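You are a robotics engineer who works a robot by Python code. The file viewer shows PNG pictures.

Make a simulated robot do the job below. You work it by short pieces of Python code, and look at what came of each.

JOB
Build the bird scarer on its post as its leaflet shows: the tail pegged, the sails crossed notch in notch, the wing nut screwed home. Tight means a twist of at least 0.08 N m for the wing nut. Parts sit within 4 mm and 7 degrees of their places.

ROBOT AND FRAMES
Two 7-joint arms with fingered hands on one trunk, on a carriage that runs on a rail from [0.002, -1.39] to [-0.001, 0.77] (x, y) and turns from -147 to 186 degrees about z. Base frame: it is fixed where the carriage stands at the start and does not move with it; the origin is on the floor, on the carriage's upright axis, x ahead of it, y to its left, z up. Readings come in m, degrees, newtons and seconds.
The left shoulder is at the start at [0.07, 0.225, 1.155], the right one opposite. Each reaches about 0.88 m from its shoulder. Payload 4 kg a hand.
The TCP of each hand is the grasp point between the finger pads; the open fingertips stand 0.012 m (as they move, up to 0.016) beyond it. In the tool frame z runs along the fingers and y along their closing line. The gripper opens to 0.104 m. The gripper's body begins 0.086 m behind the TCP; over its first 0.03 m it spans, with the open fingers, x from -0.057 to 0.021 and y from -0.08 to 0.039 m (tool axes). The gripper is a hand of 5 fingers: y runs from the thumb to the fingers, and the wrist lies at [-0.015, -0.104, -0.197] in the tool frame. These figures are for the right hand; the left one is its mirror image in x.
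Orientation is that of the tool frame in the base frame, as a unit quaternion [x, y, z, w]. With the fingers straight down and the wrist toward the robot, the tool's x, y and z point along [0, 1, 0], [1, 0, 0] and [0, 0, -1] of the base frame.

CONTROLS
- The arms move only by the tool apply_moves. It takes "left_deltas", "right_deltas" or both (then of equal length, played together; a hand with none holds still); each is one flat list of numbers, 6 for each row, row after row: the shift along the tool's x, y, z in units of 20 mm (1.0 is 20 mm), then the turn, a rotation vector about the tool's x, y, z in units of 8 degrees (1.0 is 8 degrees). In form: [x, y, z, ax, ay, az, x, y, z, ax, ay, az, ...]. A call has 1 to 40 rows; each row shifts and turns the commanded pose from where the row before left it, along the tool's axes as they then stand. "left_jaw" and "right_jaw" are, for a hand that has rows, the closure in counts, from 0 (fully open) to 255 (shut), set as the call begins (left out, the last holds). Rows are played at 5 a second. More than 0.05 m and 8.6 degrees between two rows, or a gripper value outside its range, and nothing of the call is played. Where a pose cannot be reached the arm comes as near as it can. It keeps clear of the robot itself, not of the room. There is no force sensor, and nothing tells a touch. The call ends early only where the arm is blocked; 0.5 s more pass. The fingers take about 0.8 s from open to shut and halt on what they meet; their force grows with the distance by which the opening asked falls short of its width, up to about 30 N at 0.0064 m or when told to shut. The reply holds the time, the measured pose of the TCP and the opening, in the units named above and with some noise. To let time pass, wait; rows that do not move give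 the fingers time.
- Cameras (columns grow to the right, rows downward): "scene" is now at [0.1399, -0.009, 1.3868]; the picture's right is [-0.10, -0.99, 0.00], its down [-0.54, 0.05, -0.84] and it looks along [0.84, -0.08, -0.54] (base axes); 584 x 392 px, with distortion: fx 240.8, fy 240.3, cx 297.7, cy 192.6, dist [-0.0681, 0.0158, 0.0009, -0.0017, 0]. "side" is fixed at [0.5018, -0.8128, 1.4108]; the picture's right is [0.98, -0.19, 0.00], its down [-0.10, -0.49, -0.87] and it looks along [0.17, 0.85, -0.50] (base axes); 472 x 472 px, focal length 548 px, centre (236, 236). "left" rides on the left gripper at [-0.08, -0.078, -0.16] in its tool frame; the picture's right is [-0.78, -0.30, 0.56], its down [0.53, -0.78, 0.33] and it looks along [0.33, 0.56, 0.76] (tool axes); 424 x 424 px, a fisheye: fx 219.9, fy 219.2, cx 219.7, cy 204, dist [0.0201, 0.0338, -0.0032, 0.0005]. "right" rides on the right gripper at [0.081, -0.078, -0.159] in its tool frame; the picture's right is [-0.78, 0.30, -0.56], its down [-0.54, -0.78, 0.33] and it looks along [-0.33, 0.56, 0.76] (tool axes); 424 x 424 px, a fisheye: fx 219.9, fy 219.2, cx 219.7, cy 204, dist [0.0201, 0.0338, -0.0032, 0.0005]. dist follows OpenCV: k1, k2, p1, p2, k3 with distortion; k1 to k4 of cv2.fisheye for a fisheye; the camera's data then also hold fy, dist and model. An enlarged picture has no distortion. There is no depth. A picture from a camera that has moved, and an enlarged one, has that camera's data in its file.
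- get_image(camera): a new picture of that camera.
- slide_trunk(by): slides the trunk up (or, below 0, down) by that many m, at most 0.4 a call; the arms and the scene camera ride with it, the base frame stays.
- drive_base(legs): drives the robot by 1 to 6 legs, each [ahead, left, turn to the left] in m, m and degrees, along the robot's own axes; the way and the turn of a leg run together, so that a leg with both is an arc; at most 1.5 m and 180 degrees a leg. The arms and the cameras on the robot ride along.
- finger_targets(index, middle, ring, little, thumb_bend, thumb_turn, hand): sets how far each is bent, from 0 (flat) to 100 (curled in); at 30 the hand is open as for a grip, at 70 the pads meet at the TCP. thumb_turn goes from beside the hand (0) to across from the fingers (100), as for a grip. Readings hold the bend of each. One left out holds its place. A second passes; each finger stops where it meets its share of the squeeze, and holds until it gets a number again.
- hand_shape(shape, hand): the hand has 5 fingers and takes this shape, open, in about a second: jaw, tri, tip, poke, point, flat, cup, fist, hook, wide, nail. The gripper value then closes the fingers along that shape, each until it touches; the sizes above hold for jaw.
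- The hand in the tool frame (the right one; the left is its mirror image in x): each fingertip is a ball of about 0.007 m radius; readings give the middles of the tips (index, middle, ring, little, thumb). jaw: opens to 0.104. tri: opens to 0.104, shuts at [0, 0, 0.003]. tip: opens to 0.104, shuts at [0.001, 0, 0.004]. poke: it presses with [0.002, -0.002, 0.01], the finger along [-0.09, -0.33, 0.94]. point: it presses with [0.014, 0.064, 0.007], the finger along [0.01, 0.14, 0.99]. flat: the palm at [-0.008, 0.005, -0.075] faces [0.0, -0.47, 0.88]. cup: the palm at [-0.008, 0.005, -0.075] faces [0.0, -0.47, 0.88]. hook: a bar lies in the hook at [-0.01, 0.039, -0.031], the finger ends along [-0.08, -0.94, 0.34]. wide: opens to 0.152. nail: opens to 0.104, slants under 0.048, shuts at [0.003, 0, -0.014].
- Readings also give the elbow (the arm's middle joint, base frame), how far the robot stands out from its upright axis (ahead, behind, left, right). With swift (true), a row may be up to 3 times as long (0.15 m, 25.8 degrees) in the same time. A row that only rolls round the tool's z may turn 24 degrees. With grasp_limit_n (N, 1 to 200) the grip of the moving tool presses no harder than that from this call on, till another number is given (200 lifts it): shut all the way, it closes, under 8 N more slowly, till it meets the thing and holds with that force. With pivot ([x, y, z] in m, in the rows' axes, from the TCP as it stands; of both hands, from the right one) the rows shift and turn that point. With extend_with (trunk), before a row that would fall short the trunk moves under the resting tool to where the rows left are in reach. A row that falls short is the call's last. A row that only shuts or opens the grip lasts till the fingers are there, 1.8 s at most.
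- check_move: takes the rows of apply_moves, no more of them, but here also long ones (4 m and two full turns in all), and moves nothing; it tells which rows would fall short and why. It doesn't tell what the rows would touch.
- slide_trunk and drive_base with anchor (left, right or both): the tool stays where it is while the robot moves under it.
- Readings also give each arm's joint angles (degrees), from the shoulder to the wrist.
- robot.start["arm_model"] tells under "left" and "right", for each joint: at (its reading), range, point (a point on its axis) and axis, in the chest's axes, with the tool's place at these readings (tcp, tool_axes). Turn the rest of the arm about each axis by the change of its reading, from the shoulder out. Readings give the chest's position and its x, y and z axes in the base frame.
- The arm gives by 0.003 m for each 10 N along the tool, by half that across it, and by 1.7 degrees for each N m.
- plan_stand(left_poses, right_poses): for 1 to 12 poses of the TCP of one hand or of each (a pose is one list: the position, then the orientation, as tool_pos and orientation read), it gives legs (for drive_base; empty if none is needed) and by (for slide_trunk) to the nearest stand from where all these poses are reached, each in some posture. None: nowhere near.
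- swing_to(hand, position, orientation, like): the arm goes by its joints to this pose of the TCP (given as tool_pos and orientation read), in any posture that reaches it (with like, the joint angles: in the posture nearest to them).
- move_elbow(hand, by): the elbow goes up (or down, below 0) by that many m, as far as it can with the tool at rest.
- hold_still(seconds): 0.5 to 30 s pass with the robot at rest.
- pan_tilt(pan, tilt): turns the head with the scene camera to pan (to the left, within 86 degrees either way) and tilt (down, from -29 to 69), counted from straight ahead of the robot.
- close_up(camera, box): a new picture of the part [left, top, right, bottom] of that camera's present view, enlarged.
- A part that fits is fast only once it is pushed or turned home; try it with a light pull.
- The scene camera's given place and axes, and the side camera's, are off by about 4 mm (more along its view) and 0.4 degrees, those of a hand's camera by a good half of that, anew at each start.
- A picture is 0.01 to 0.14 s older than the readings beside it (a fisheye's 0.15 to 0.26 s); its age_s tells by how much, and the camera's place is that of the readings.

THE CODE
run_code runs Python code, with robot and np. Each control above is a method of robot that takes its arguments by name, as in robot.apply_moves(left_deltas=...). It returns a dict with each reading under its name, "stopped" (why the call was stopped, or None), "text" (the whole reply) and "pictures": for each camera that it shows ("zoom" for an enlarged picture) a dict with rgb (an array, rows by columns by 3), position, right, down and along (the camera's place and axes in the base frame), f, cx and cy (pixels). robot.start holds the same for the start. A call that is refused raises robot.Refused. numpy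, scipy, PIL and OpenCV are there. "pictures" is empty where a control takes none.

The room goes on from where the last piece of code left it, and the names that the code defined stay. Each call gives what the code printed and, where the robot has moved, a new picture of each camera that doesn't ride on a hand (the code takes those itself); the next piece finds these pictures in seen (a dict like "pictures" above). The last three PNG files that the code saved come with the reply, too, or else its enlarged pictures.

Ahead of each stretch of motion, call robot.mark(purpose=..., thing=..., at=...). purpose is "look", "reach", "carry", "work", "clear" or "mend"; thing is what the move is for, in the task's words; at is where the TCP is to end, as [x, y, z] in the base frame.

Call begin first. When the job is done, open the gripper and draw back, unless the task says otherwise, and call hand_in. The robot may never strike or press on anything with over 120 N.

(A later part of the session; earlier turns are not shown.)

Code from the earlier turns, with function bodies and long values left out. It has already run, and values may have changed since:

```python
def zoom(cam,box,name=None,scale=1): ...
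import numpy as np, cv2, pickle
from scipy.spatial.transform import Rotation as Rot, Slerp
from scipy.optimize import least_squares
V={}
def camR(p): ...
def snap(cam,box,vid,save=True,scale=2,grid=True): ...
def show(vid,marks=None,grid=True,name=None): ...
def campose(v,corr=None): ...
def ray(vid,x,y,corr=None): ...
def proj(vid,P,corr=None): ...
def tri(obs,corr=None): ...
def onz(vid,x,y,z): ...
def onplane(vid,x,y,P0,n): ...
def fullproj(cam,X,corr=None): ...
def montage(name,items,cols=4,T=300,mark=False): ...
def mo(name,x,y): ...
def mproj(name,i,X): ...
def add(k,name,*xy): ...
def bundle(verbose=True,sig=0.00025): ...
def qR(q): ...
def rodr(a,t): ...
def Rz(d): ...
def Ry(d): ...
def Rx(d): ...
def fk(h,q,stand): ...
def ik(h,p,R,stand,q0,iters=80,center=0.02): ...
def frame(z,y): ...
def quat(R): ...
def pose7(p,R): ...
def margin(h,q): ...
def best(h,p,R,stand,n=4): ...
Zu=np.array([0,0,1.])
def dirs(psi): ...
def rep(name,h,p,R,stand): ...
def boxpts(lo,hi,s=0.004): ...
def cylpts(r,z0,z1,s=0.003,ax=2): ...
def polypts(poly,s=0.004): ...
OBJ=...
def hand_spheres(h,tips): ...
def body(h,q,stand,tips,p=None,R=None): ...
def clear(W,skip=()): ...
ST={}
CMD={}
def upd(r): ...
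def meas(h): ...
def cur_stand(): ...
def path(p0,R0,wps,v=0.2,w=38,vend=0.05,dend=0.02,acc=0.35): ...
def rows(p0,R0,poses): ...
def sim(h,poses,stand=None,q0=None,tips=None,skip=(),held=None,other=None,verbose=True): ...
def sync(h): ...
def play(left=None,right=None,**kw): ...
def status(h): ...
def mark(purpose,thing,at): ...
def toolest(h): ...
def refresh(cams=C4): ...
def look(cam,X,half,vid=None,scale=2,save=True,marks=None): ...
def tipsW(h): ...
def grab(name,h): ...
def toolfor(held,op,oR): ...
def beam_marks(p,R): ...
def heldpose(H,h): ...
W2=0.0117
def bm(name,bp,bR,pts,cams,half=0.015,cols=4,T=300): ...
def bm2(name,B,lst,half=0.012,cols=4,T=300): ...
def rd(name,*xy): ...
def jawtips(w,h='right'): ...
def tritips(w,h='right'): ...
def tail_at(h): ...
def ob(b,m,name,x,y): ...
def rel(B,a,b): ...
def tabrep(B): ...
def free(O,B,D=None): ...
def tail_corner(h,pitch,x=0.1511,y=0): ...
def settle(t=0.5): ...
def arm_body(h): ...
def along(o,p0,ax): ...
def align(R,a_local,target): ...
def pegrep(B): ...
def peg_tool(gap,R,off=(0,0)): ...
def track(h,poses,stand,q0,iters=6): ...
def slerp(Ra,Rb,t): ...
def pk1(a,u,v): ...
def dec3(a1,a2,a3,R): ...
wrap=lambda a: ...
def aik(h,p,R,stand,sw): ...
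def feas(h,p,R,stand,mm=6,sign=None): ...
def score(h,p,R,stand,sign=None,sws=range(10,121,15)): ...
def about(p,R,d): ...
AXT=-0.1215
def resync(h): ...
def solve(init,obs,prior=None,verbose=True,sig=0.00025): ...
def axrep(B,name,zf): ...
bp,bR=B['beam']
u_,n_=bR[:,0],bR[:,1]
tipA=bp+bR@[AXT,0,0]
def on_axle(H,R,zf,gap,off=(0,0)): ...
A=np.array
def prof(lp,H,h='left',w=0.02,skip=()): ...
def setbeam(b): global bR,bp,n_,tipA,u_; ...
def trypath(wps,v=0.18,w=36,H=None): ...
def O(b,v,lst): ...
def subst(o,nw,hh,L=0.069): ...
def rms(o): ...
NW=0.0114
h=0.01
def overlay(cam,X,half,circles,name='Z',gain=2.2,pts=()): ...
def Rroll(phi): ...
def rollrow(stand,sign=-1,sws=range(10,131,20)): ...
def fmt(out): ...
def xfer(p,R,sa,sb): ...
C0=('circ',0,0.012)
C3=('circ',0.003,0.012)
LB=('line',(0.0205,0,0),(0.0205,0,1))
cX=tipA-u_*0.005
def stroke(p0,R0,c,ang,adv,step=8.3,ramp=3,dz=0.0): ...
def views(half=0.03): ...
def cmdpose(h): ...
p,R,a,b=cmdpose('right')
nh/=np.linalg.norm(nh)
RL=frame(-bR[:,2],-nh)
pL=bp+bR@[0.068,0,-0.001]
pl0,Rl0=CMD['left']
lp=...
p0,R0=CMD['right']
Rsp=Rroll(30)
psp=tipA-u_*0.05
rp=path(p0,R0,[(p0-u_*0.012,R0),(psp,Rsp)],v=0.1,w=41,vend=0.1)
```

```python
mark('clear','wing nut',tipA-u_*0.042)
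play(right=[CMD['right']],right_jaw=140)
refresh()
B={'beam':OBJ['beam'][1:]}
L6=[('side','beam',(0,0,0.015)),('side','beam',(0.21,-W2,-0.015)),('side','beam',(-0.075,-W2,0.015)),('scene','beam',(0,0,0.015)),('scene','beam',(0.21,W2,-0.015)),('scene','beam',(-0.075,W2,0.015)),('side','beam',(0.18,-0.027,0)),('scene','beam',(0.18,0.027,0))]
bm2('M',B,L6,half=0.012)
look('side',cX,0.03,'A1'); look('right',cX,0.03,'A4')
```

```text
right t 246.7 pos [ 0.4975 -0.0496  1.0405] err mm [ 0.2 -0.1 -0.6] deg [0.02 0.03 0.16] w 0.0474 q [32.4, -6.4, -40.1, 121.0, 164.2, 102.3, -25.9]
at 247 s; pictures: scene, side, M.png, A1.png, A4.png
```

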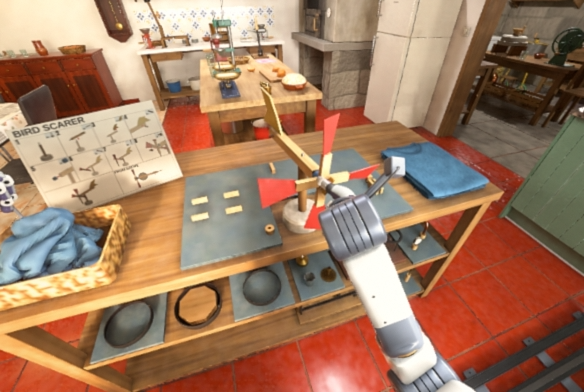

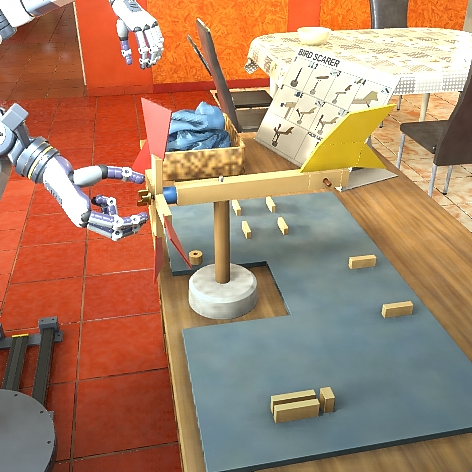

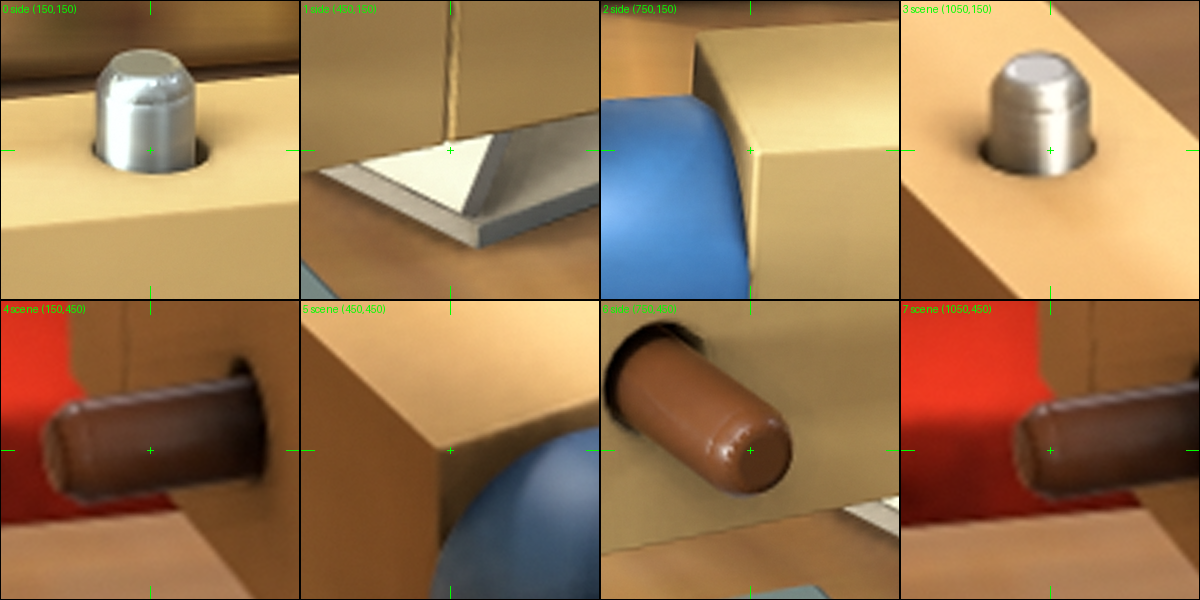

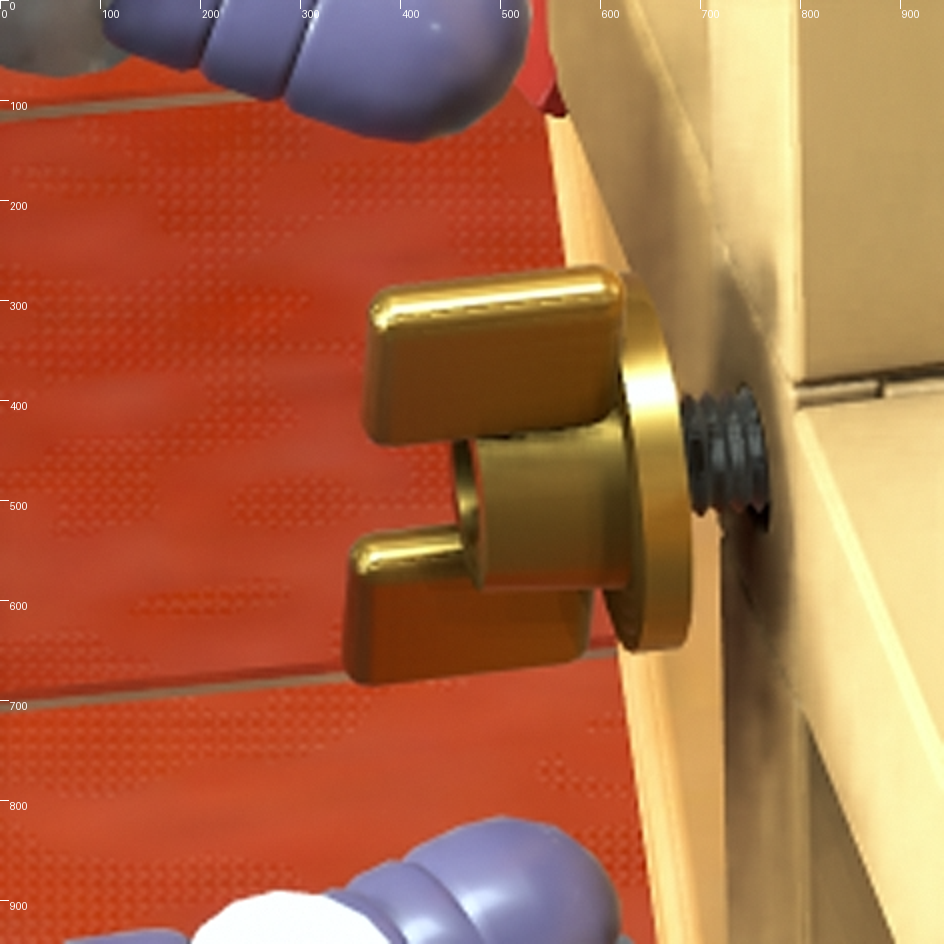

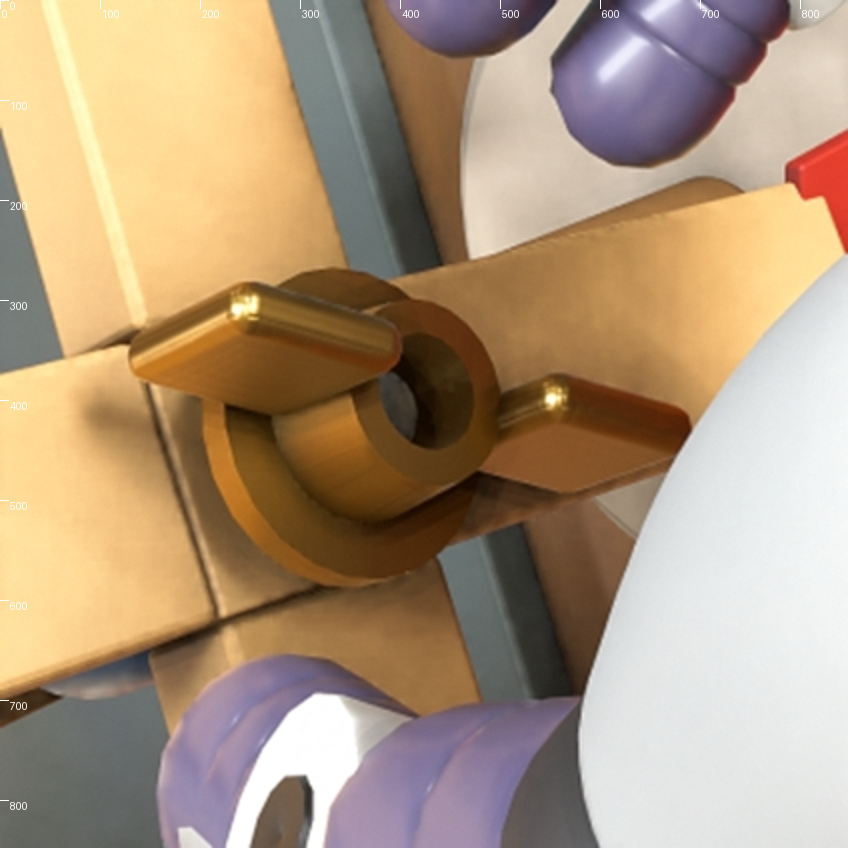

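```python
p0,R0=CMD['right']; psp=tipA-u_*0.044
rp=path(p0,R0,[(p0-u_*0.012,R0),(psp,Rsp)],v=0.1,w=41,vend=0.1)
mark('reach','beam',pL)
play(left=lp,right=rp)
upd(robot.hand_shape(shape='poke',hand='right'))
settle()
print(ST['right_fingertips'],ST['right_bend'],ST['right_gripper_width']); print((tipsW('left')-bp)@bR)
mk=list(tipsW('left'))+[bp+bR@np.array(m) for m in [(0,0,0.015),(0.135,0,0.015),(0.05,W2,0.015),(0.05,-W2,0.015),(0.05,W2,-0.015)]]
look('left',pL,0.06,'A3',marks=mk); look('side',tipA-u_*0.03,0.07,'A1',marks=list(tipsW('right'))); look('right',tipA-u_*0.01,0.05,'A4',marks=list(tipsW('right'))+[tipA])
```

```text
left t 250.9 pos [ 0.6965 -0.0195  1.0334] err mm [1.  1.8 2. ] deg [-0.09  0.04 -0.05] w 0.0435 q [81.6, 25.2, -53.5, 55.5, 83.0, -79.8, -27.2]
right t 250.9 pos [ 0.4642 -0.0531  1.042 ] err mm [-0.  -1.3  0.4] deg [0.06 0.18 0.09] w 0.0476 q [46.1, 32.7, -81.7, 118.6, 109.4, 66.9, -44.6]
[[0.0031, -0.0019, 0.0017], [-0.0089, -0.0041, -0.0472], [-0.025, -0.0065, -0.0556], [-0.0374, -0.0088, -0.0624], [0.0081, -0.0041, -0.0401]] [71.0, 93.0, 95.0, 96.0, 100.0, 98.0] 0.0003
[[ 0.0616 -0.0294 -0.0048]
 [ 0.0792 -0.0285 -0.0047]
 [ 0.0958 -0.0291 -0.0006]
 [ 0.111  -0.0314  0.0114]
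 [ 0.068   0.0295 -0.0043]]
at 253 s; pictures: scene, side, A3.png, A1.png, A4.png
```

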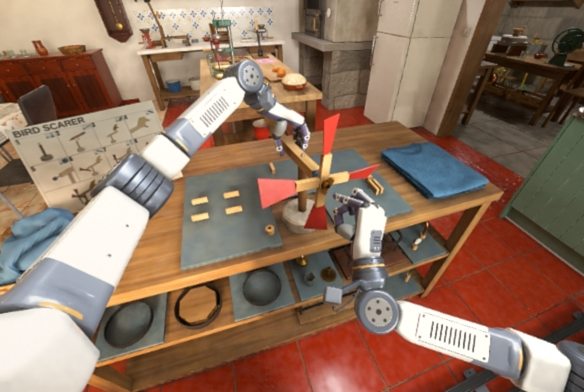

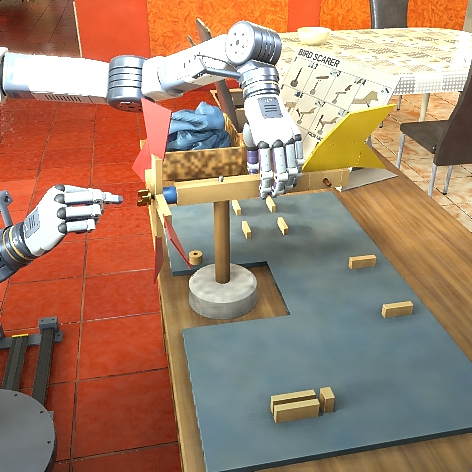

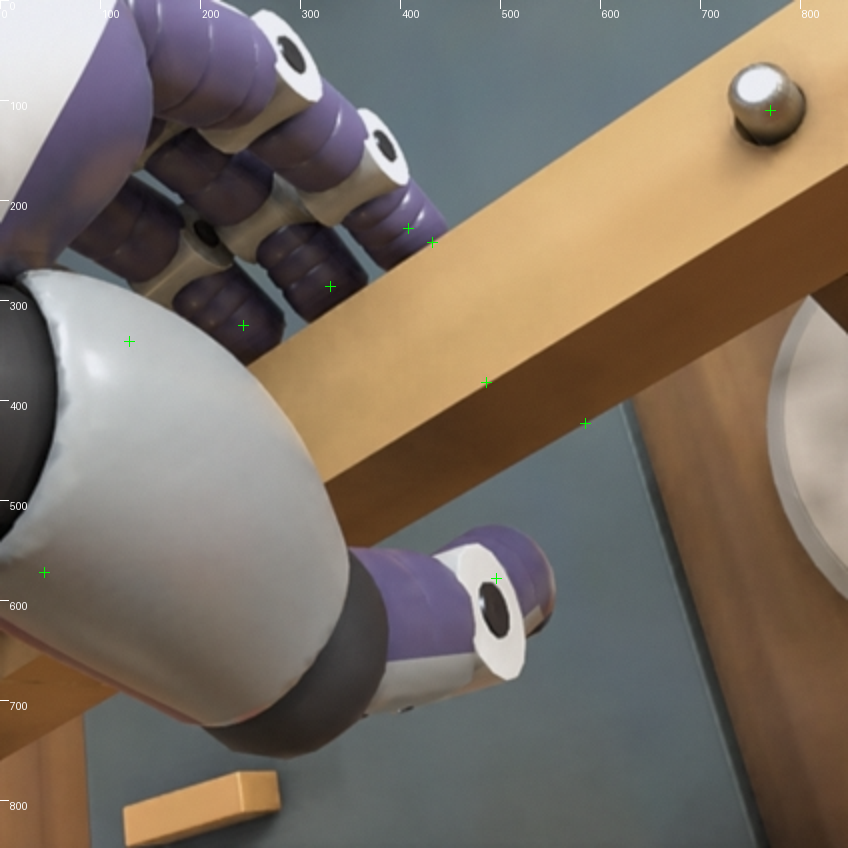

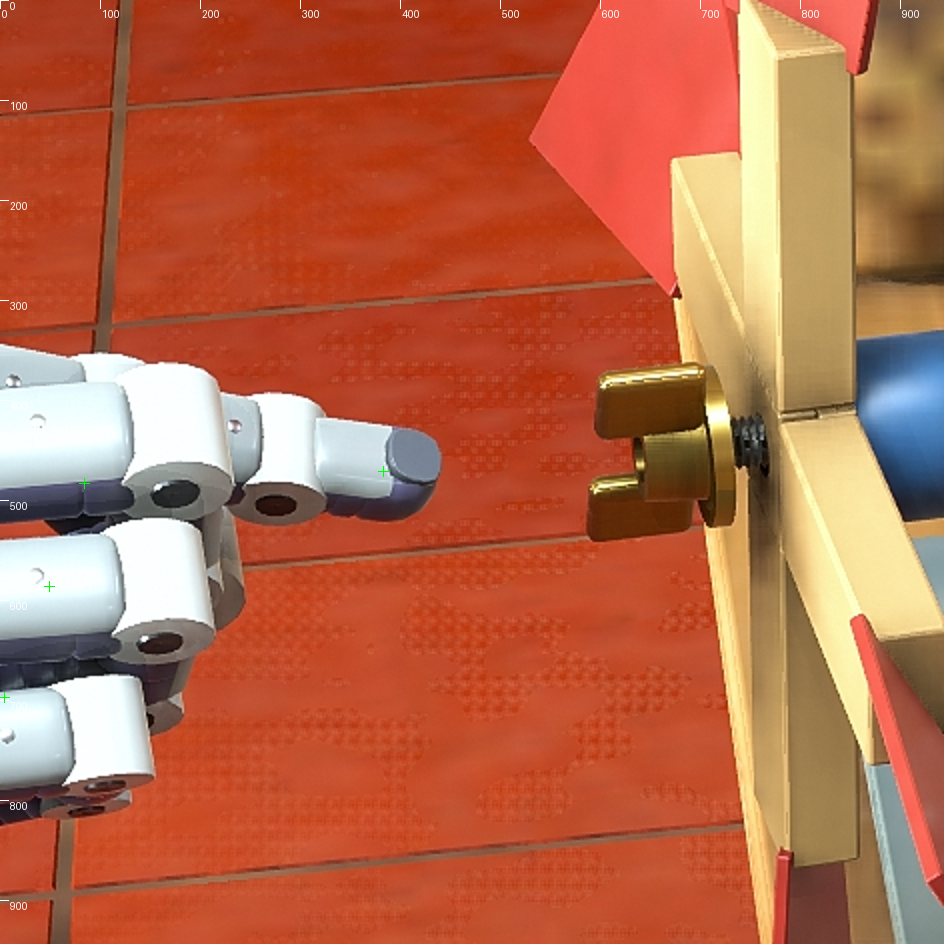

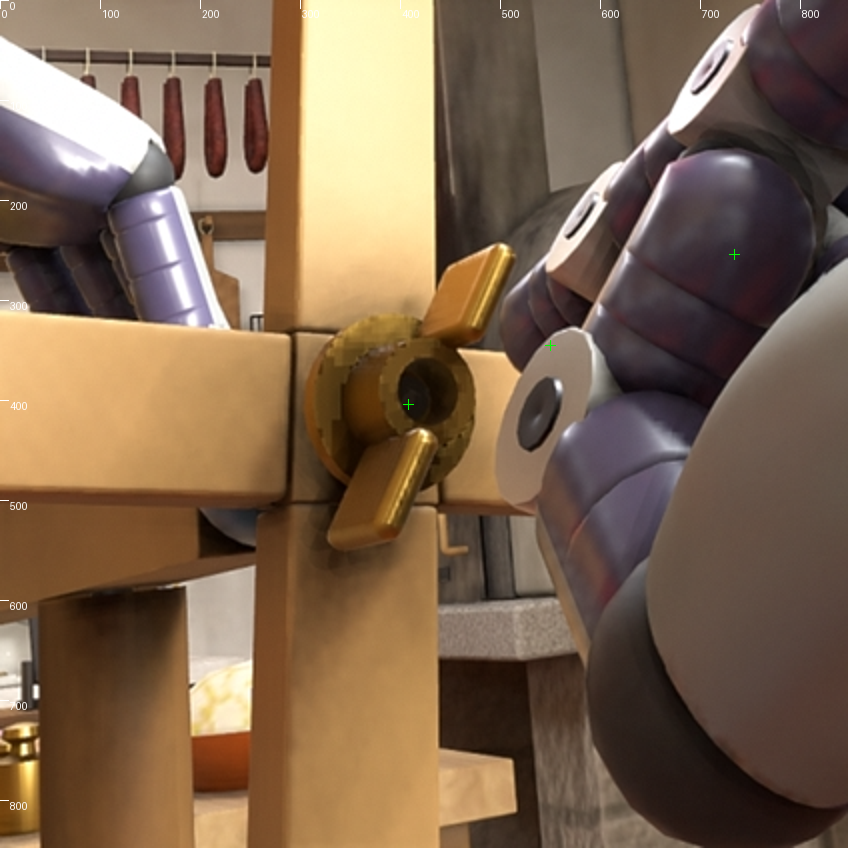

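```python
mark('work','beam',pL)
play(left=[CMD['left']],left_jaw=204,grasp_limit_n=12)
settle()
print((tipsW('left')-bp)@bR)
look('side',cX,0.03,'A1'); look('right',tipA,0.03,'A4'); look('scene',cX,0.035,'A2')
```

```text
left t 254.6 pos [ 0.6966 -0.0194  1.0331] err mm [1.1 1.9 1.7] deg [-0.09  0.04 -0.05] w 0.021 q [81.6, 25.1, -53.5, 55.4, 83.1, -79.8, -27.2]
[[ 0.062  -0.0154 -0.0052]
 [ 0.0786 -0.017  -0.0052]
 [ 0.0957 -0.0155 -0.0016]
 [ 0.1112 -0.014   0.0107]
 [ 0.0689  0.0201 -0.0041]]
at 255 s; pictures: scene, side, A1.png, A4.png, A2.png
```

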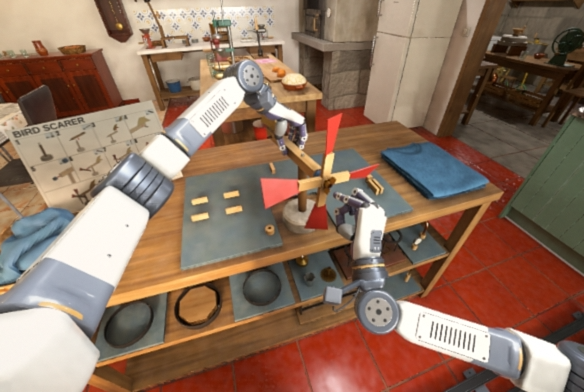

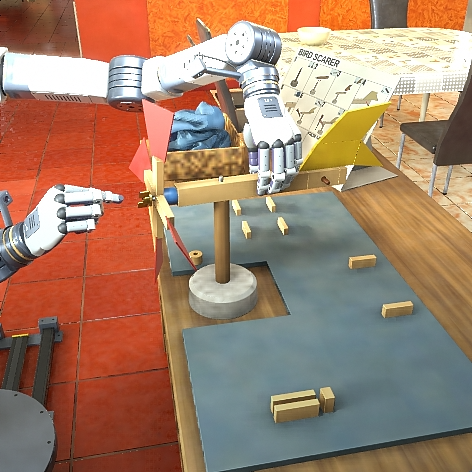

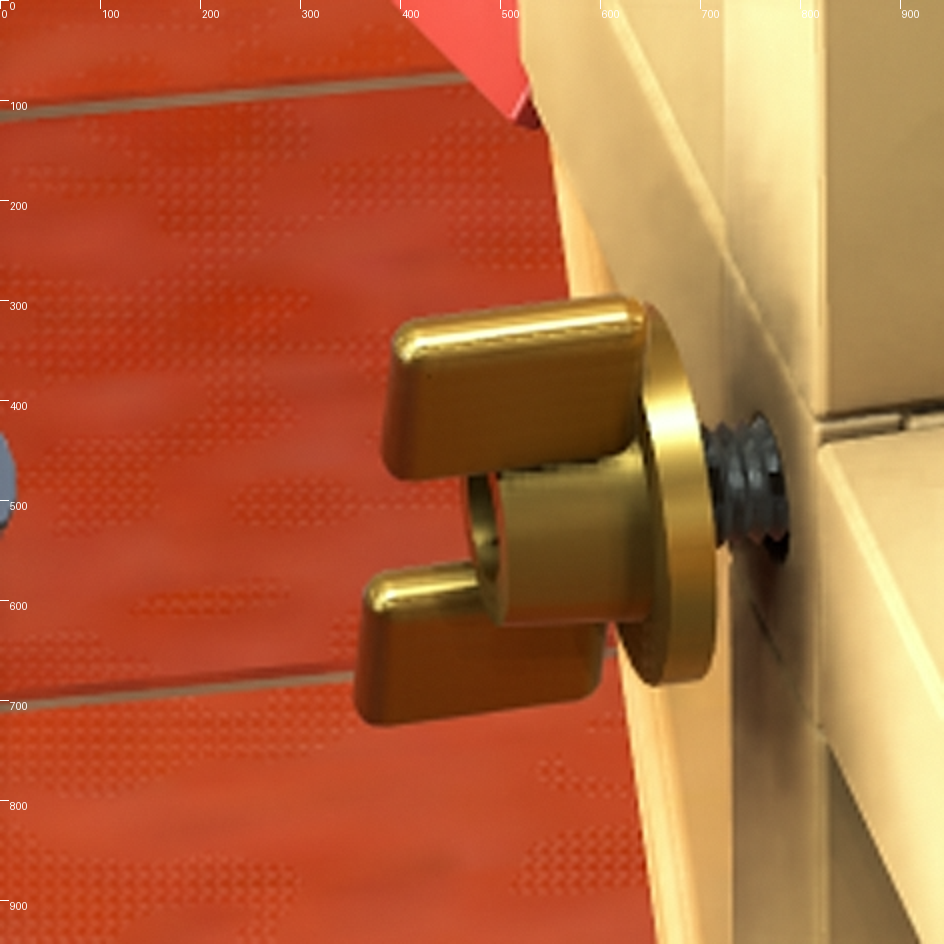

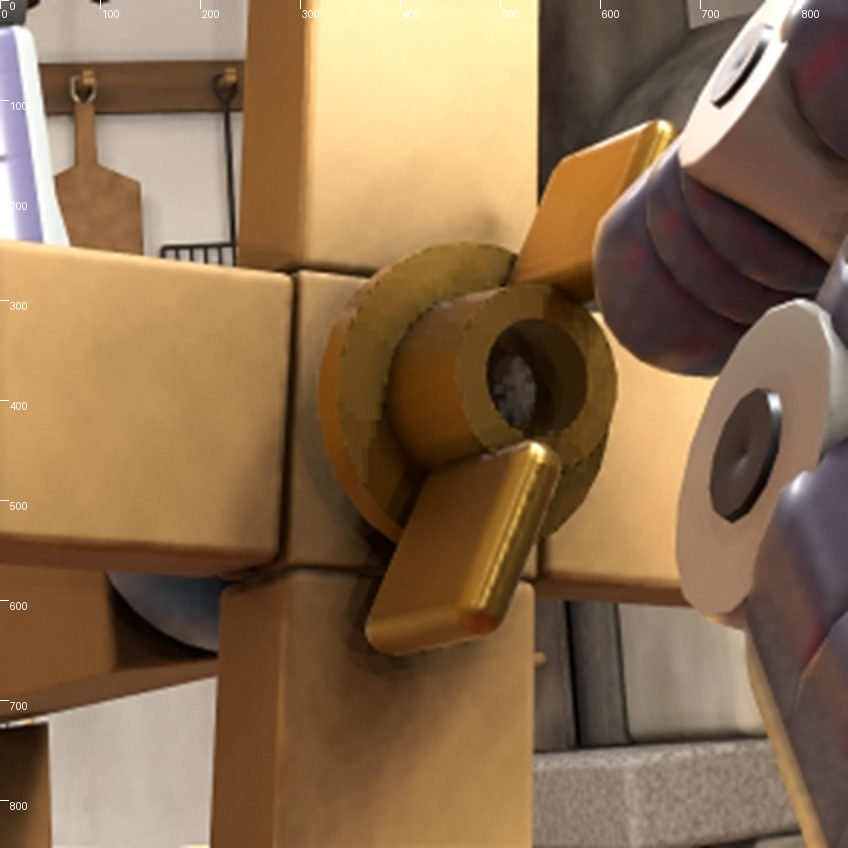

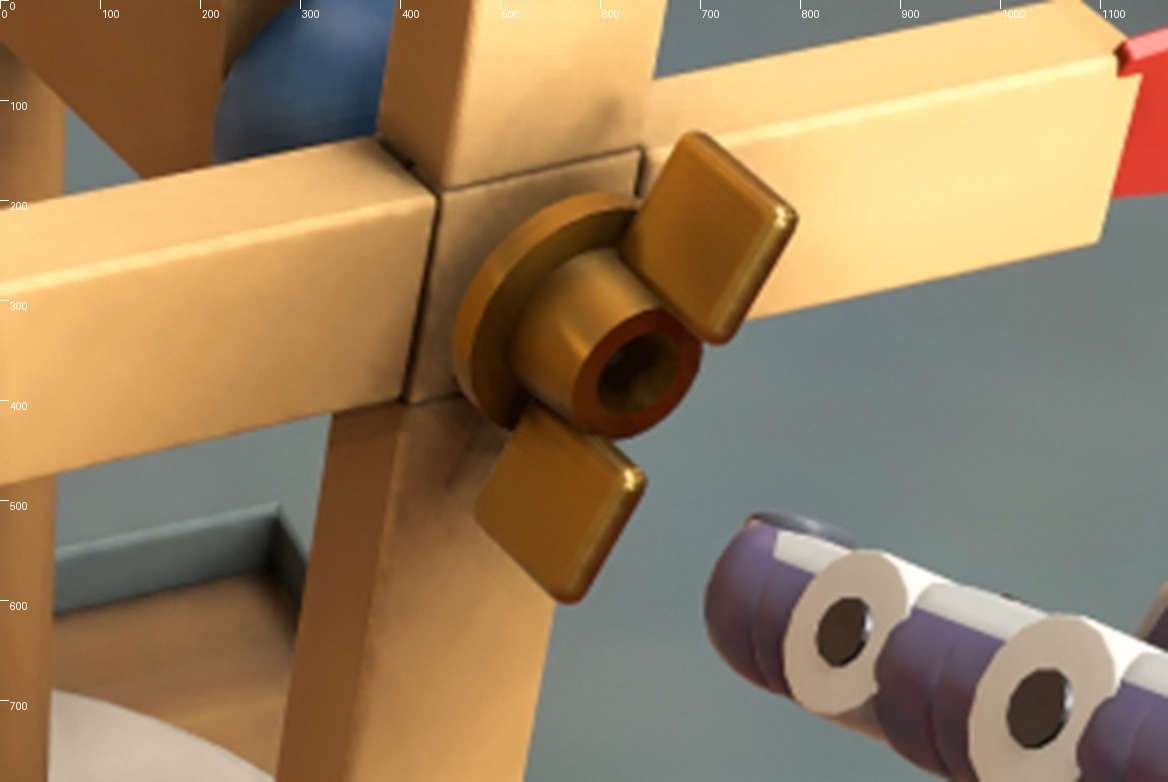

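```python
B={'beam':(bp,Rz(2.3)@bR)}
L7=[('side','beam',(0,0,0.015)),('side','beam',(0.21,-W2,-0.015)),('side','beam',(-0.075,-W2,0.015)),('scene','beam',(0,0,0.015)),('left','beam',(0,0,0.015)),('scene','beam',(-0.075,W2,0.015)),('side','beam',(0.18,-0.027,0)),('side',None,(0.6283,-0.0296-0.05,0.835))]
bm2('M',B,L7,half=0.012)
```

```text
at 255 s; pictures: M.png
```

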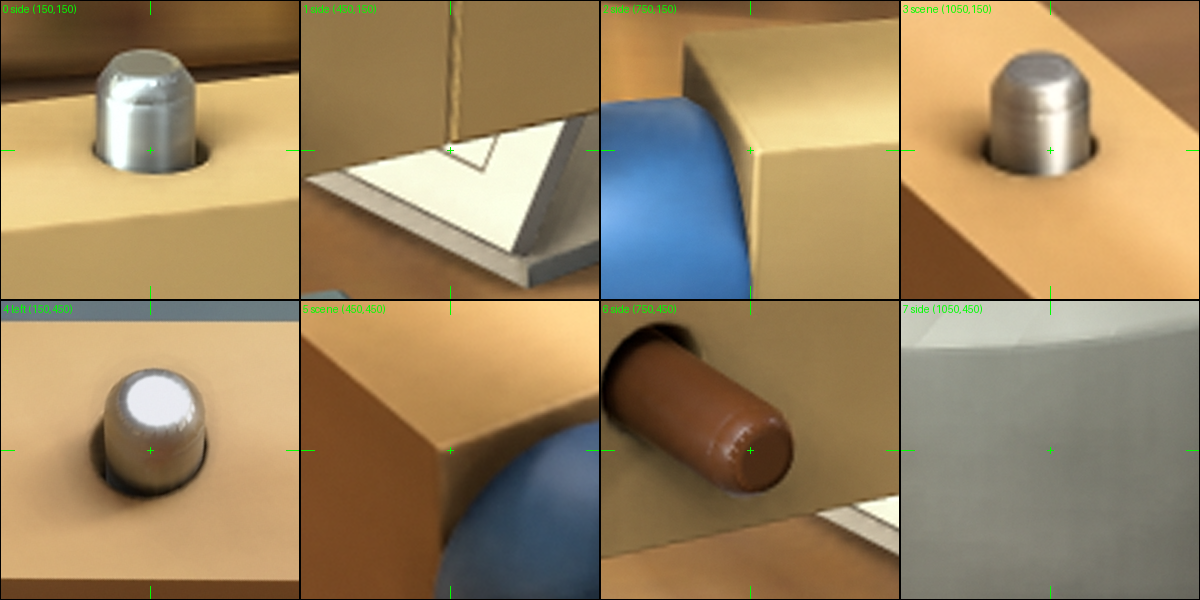

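```python
b0=B['beam']; u0=b0[1][:,0]; n0=b0[1][:,1]
def nutpose(b,depth,ang):
    u=b[1][:,0]; X=rodr(u,np.radians(ang))@b[1][:,2]; return b[0]+u*(AXT+depth),np.c_[X,np.cross(-u,X),-u]
def spin(b,name): 
    p,R=OBJ[name][1:]; Q=b[1]@bR.T; return b[0]+Q@(p-bp),Q@R
B={'beam':b0,'nut':nutpose(b0,0.0065,55),'s2':spin(b0,'s2'),'s1':spin(b0,'s1')}
o=rd('M',(151,152),(453,143),(759,152),(1040,152),(149,451),(441,449))
LT=('line',(-1,0,0.018),(1,0,0.018)); CT=('circ',0.012,0.0044)
o+=O('nut','A1',[(C0,652,307),(C0,698,410),(C0,716,560),(C0,712,670),(C3,648,420),(C3,668,600),(LB,420,330),(LB,630,306),(LT,391,380),(LT,385,460),(LT,362,610),(LT,356,700),(('circ',0.012,0.007),503,520),(('circ',0.012,0.007),466,500)])
o+=O('nut','A4',[((0,0,0.012),537,377),(C0,320,390),(C0,345,490),(C3,337,385),(C3,470,242),(LT,540,462),(LT,485,615),(LT,660,133)])
o+=O('nut','A2',[((0,0,0.012),637,375),(C0,453,345),(C0,490,260),(C0,590,192),(C3,470,360),(C3,510,275),(LT,785,225),(LT,727,335),(LT,634,485),(LT,575,595)])
o+=O('s2','A1',[((NW,-h,0.006),820,420),(('circ',0.006,0.0045),757,411),(('circ',0.006,0.0045),780,562),(('circ',0.006,0.0045),786,480)])
o+=O('s2','A4',[((NW,h,0.006),300,270),((-NW,h,0.006),286,567),((-NW,-h,0.006),534,580)])
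o+=O('s2','A2',[((NW,h,0.006),443,191),((NW,-h,0.006),641,148),((-NW,h,0.006),410,404)])
o+=O('s1','A1',[((-NW,-h,0.006),821,447)])+O('s1','A4',[((NW,-h,0.006),293,274),((NW,h,0.006),279,555)])+O('s1','A2',[((NW,-h,0.006),435,195),((NW,h,0.006),402,396),((-0.069,h,0.006),1099,241),((-0.069,-h,-0.006),1085,0)])
B2=solve(B,o,prior={'beam':(0.0005,1),'s2':(0.0007,2),'s1':(0.0007,3),'nut':(0.002,(1.5,1.5,20))})
axrep(B2,'nut',0.0); axrep(B2,'s2',0.006); axrep(B2,'s1',0.006)
def wingang(B):
    X=B['beam'][1].T@B['nut'][1][:,0]; return np.degrees(np.arctan2(-X[1],X[2]))
print('wing angle (cw from up)',wingang(B2), 'gap',rel(B2,'nut','s2')[0][2]*1000-6)
```

```text
res mm [0.29 0.1  0.28 0.2  0.03 0.2  0.18 0.33 0.22 0.47 0.14 0.14 0.   0.   0.59 0.37 0.66 0.36 0.16 0.57 0.24 0.19 0.07 0.09 0.16 0.07 0.11 0.37 0.3
 0.05 0.05 0.27 0.15 0.08 0.24 0.51 0.2  0.01 0.6  0.51 0.33 0.03 0.13 0.54 0.5  0.44 0.83 0.29 0.24 0.73 0.58 0.68 0.96 0.57 0.68]
 cams {'left': [0.2, 0.2, -0.1], 'right': [0.6, -0.1, -0.6], 'scene': [0.0, -0.3, -0.1], 'side': [-0.0, 0.0, 0.0]}
  beam [ 0.6286 -0.0299  1.0349] ypr [ 9.93  2.15 -0.23] d [ 0.4  0.2 -0.1] [-0.2 -0.1  0.1] sd [0.19 0.27 0.2 ] [0.7  0.08 0.14]
  nut [ 0.5146 -0.0498  1.0397] ypr [-75.31 -59.66  84.34] d [0.  0.  0.4] [-0.4  0.4 24.8] sd [0.3  0.22 0.14] [0.64 0.38 0.4 ]
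  s2 [ 0.5271 -0.0476  1.0382] ypr [-51.12 -81.49  59.17] d [-0.2 -0.8 -0.1] [-1.5  2.  -3.7] sd [0.21 0.28 0.19] [0.78 0.92 0.49]
  s1 [ 0.5276 -0.048   1.0387] ypr [ 98.44  -7.21 -89.07] d [-0.4  0.3 -0.1] [ 1.8  0.8 -2.7] sd [0.27 0.22 0.22] [0.74 0.23 0.2 ]
face centre - tip (u,n,z) [5.69 0.05 0.38] tilt n,z [0.1 0.7]
face centre - tip (u,n,z) [12.44  0.25 -0.34] tilt n,z [1.6 2.2]
face centre - tip (u,n,z) [12.85 -0.26 -0.19] tilt n,z [ 1.4 -1.2]
wing angle (cw from up) 30.453128398351755 gap 6.7611730049572945
at 255 s; pictures: none, as the robot has not moved
```

```python
setbeam(B2['beam'])
for k in('s1','s2'): OBJ[k]=('sail',)+B2[k]
OBJ['nut']=('nut',)+B2['nut']; D=solve.D
look('side',CMD['right'][0],0.025,'A5',marks=[tipsW('right')[0]])
def sph(obs,c0):
    R_=[]
    for o_ in obs:
        p,d=ray(*o_); dd=D[V[o_[0]]['cam']]; R_.append((p+dd[:3],d+np.cross(dd[3:],d)))
    f=lambda x:np.r_[[np.linalg.norm(np.cross(x[:3]-p,d))-x[3] for p,d in R_],(x[3]-0.007)*0.5,(x[:3]-c0)*0.03]
    s=least_squares(f,np.r_[c0,0.007],x_scale=0.001); print((f(s.x)*1000).round(2)); return s.x
x=sph([('A4',595,270),('A4',603,222),('A4',612,328),('A4',650,363),('A4',695,375),('A2',705,605),('A2',716,560),('A2',740,527),('A2',718,650),('A2',750,680)],tipsW('right')[0])
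print(CMD['right'][1].T@(x[:3]-CMD['right'][0]),x[3])
```

```text
[-0.18 -0.25  0.01 -0.01 -0.16  0.04 -0.02  0.32  0.17  0.19  0.21  0.02 -0.04  0.01]
[0.002  0.0009 0.0031] 0.007416795491919771
at 255 s; pictures: A5.png
```

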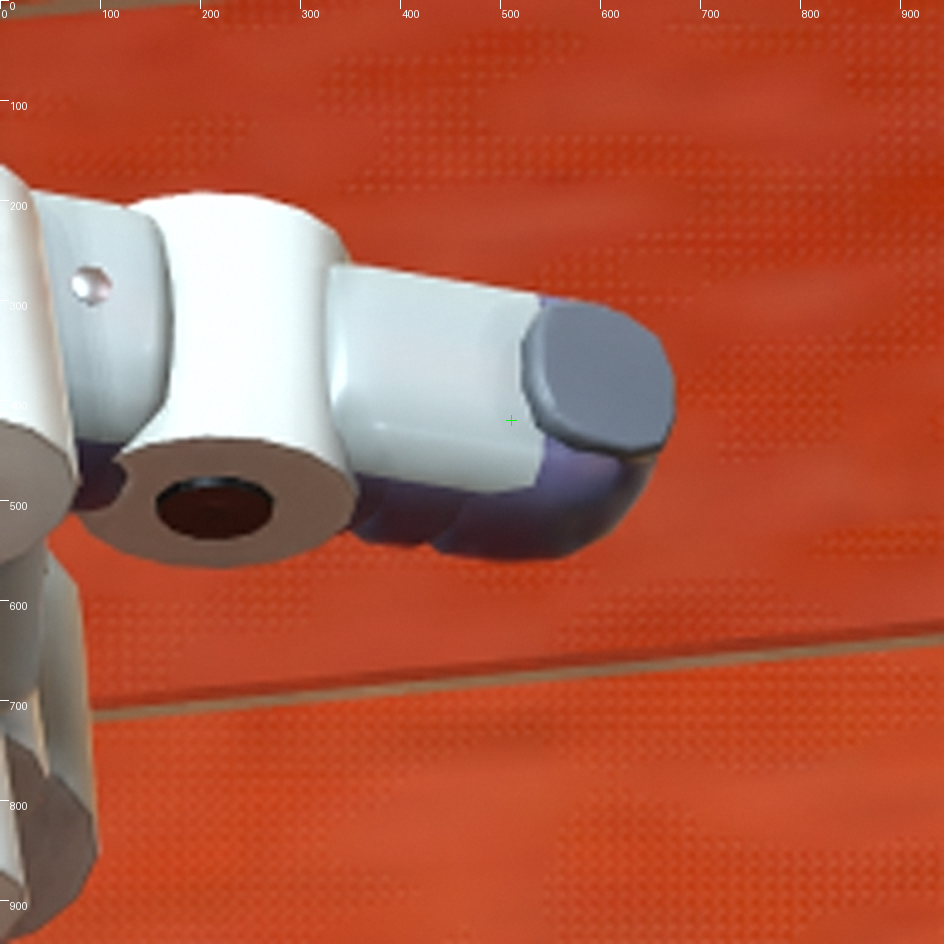

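```python
BALL=np.array([0.0025,0.0003,0.003]); RHO=0.0187; Rf=CMD['right'][1]
def fpos(al,depth,rho=RHO,zc=0.0135):
    a=np.radians(al); return bp+bR@np.array([AXT+depth-zc,-rho*np.sin(a),rho*np.cos(a)])-Rf@BALL
def helix(a0,a1,d0,pitch,step=25,rin=False,rout=True):
    n=int(np.ceil((a1-a0)/step))+(1 if rout else 0)+(1 if rin else 0); w=np.ones(n)
    if rout: w[-2:]=[0.7,0.35]
    if rin: w[:2]=[0.35,0.7]
    s=a0+(a1-a0)*np.cumsum(w)/w.sum(); return [(fpos(a,d0+pitch*(a-a0)/360),Rf) for a in s]
p0,R0=CMD['right']; dep=0.0057
ent=[(p0+(fpos(-65,dep-0.016)-p0)*t,Rf) for t in (0.2,0.6,0.92)]+[(fpos(-62,dep-0.009),Rf),(fpos(-52,dep-0.003),Rf),(fpos(-35,dep-0.0005),Rf)]
seq=ent+helix(-35,721,dep,0.0012)
print(len(seq)); sim('right',seq,tips=ST['right_fingertips'],skip=('nut',),other=arm_body('left'))
t=robot.check_move(right_deltas=rows(p0,R0,seq))['text'].split('\n')[0]; print(t); assert 'every row' in t
mark('work','wing nut',seq[-1][0])
play(right=seq); AL=721
settle()
bm2('M',{'beam':(bp,bR)},L7[:4],half=0.012)
look('side',cX,0.03,'A1'); look('scene',cX,0.035,'A2')
```

```text
38
right 38 rows; ik err 0.0000 margin (np.float64(25.823402599821335), 0, array([ 46.,  32., -81., 118., 109.,  67., -45.])) end q [ 35.  25. -64. 113. 108.  51. -50.] elbow [ 0.051 -0.235  0.901]
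  clear: {'beam': (9, 25, 23), 'spacer': (23, 36, 23), 's1': (12, 34, 23), 's2': (11, 28, 23)}
every row is in reach
right t 263.3 pos [ 0.5011 -0.0538  1.0565] err mm [-0.7  0.5 -0.5] deg [0.   0.07 0.24] w 0.0003 q [49.1, 29.0, -79.2, 113.5, 112.9, 63.9, -44.6]
at 264 s; pictures: scene, side, M.png, A1.png, A2.png
```

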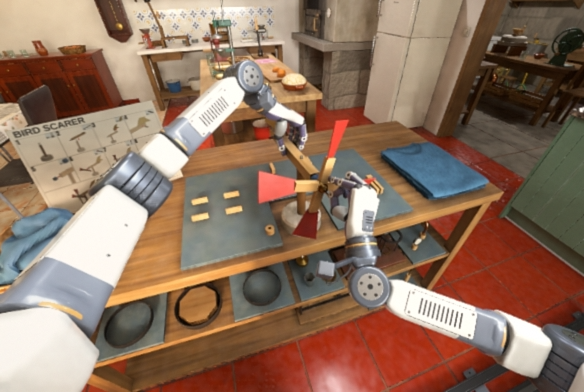

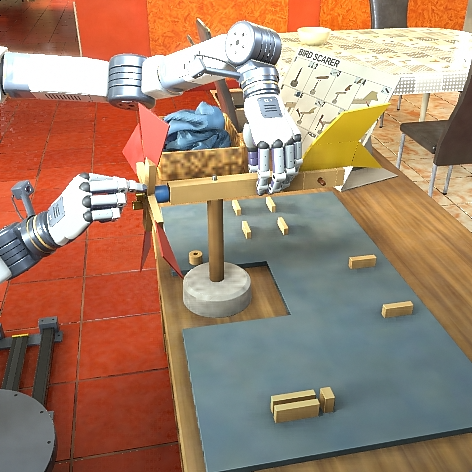

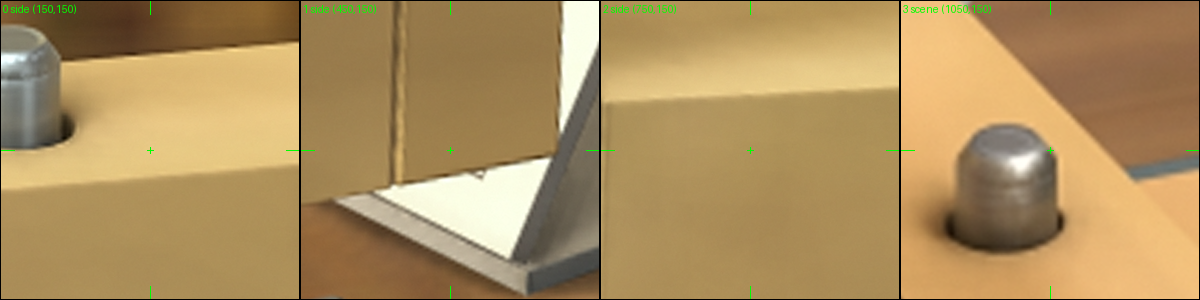

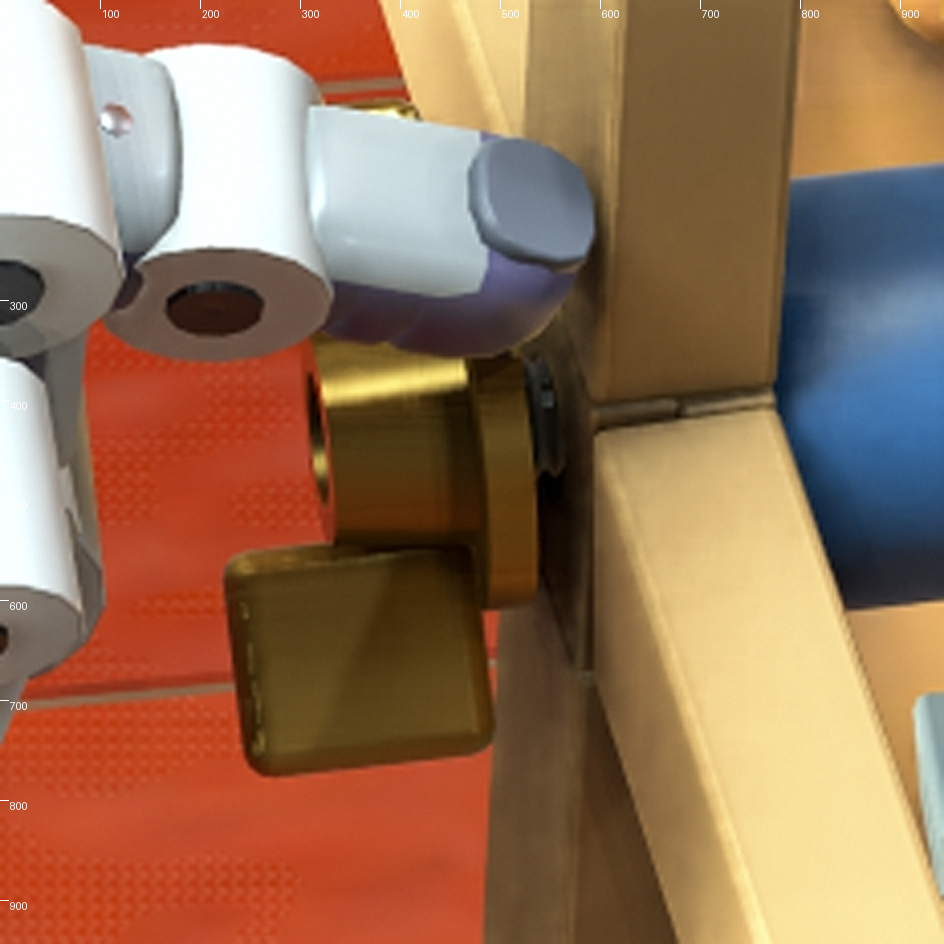

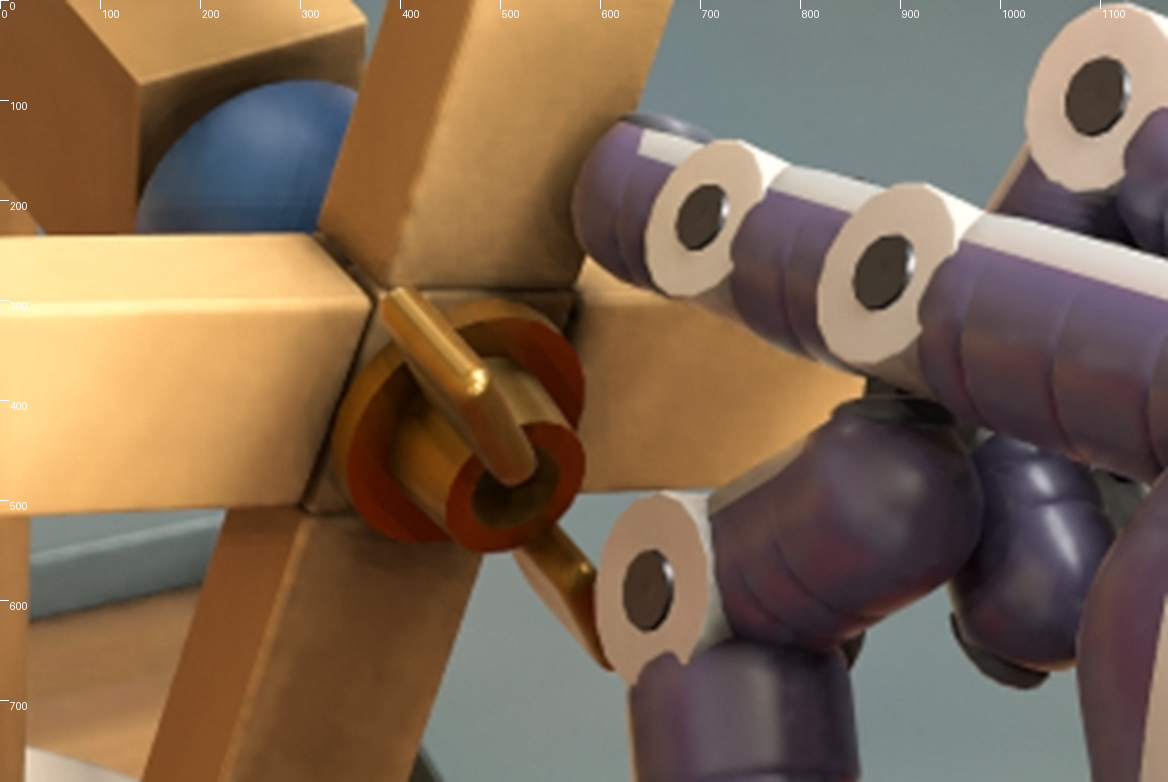

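```python
print(OBJ['post'],ST['left_fingertips'],ST['right_fingertips']); status('left')
look('side',A([0.625,-0.03,0.94]),0.15,'A1'); look('scene',A([0.62,-0.03,0.92]),0.15,'A2'); look('left',A([0.66,-0.03,1.03]),0.08,'A3')
```

```text
('post', array([ 0.6283, -0.0296,  0.    ]), array([[1., 0., 0.],
       [0., 1., 0.],
       [0., 0., 1.]])) [[-0.006, 0.0154, 0.0042], [0.0111, 0.0171, 0.0047], [0.0277, 0.0155, 0.0006], [0.0417, 0.0135, -0.0121], [-0.0002, -0.0232, 0.0042]] [[0.0033, 0.0012, 0.0026], [-0.0089, -0.0041, -0.0472], [-0.0251, -0.0081, -0.0547], [-0.0374, -0.0088, -0.0624], [0.006, -0.0033, -0.0415]]
left t 263.8 pos [ 0.6962 -0.0194  1.0335] err mm [0.7 1.9 2.1] deg [-0.2  -0.08 -0.27] w 0.0203 q [82.1, 25.5, -54.8, 55.4, 84.2, -79.2, -27.2]
at 264 s; pictures: A1.png, A2.png, A3.png
```

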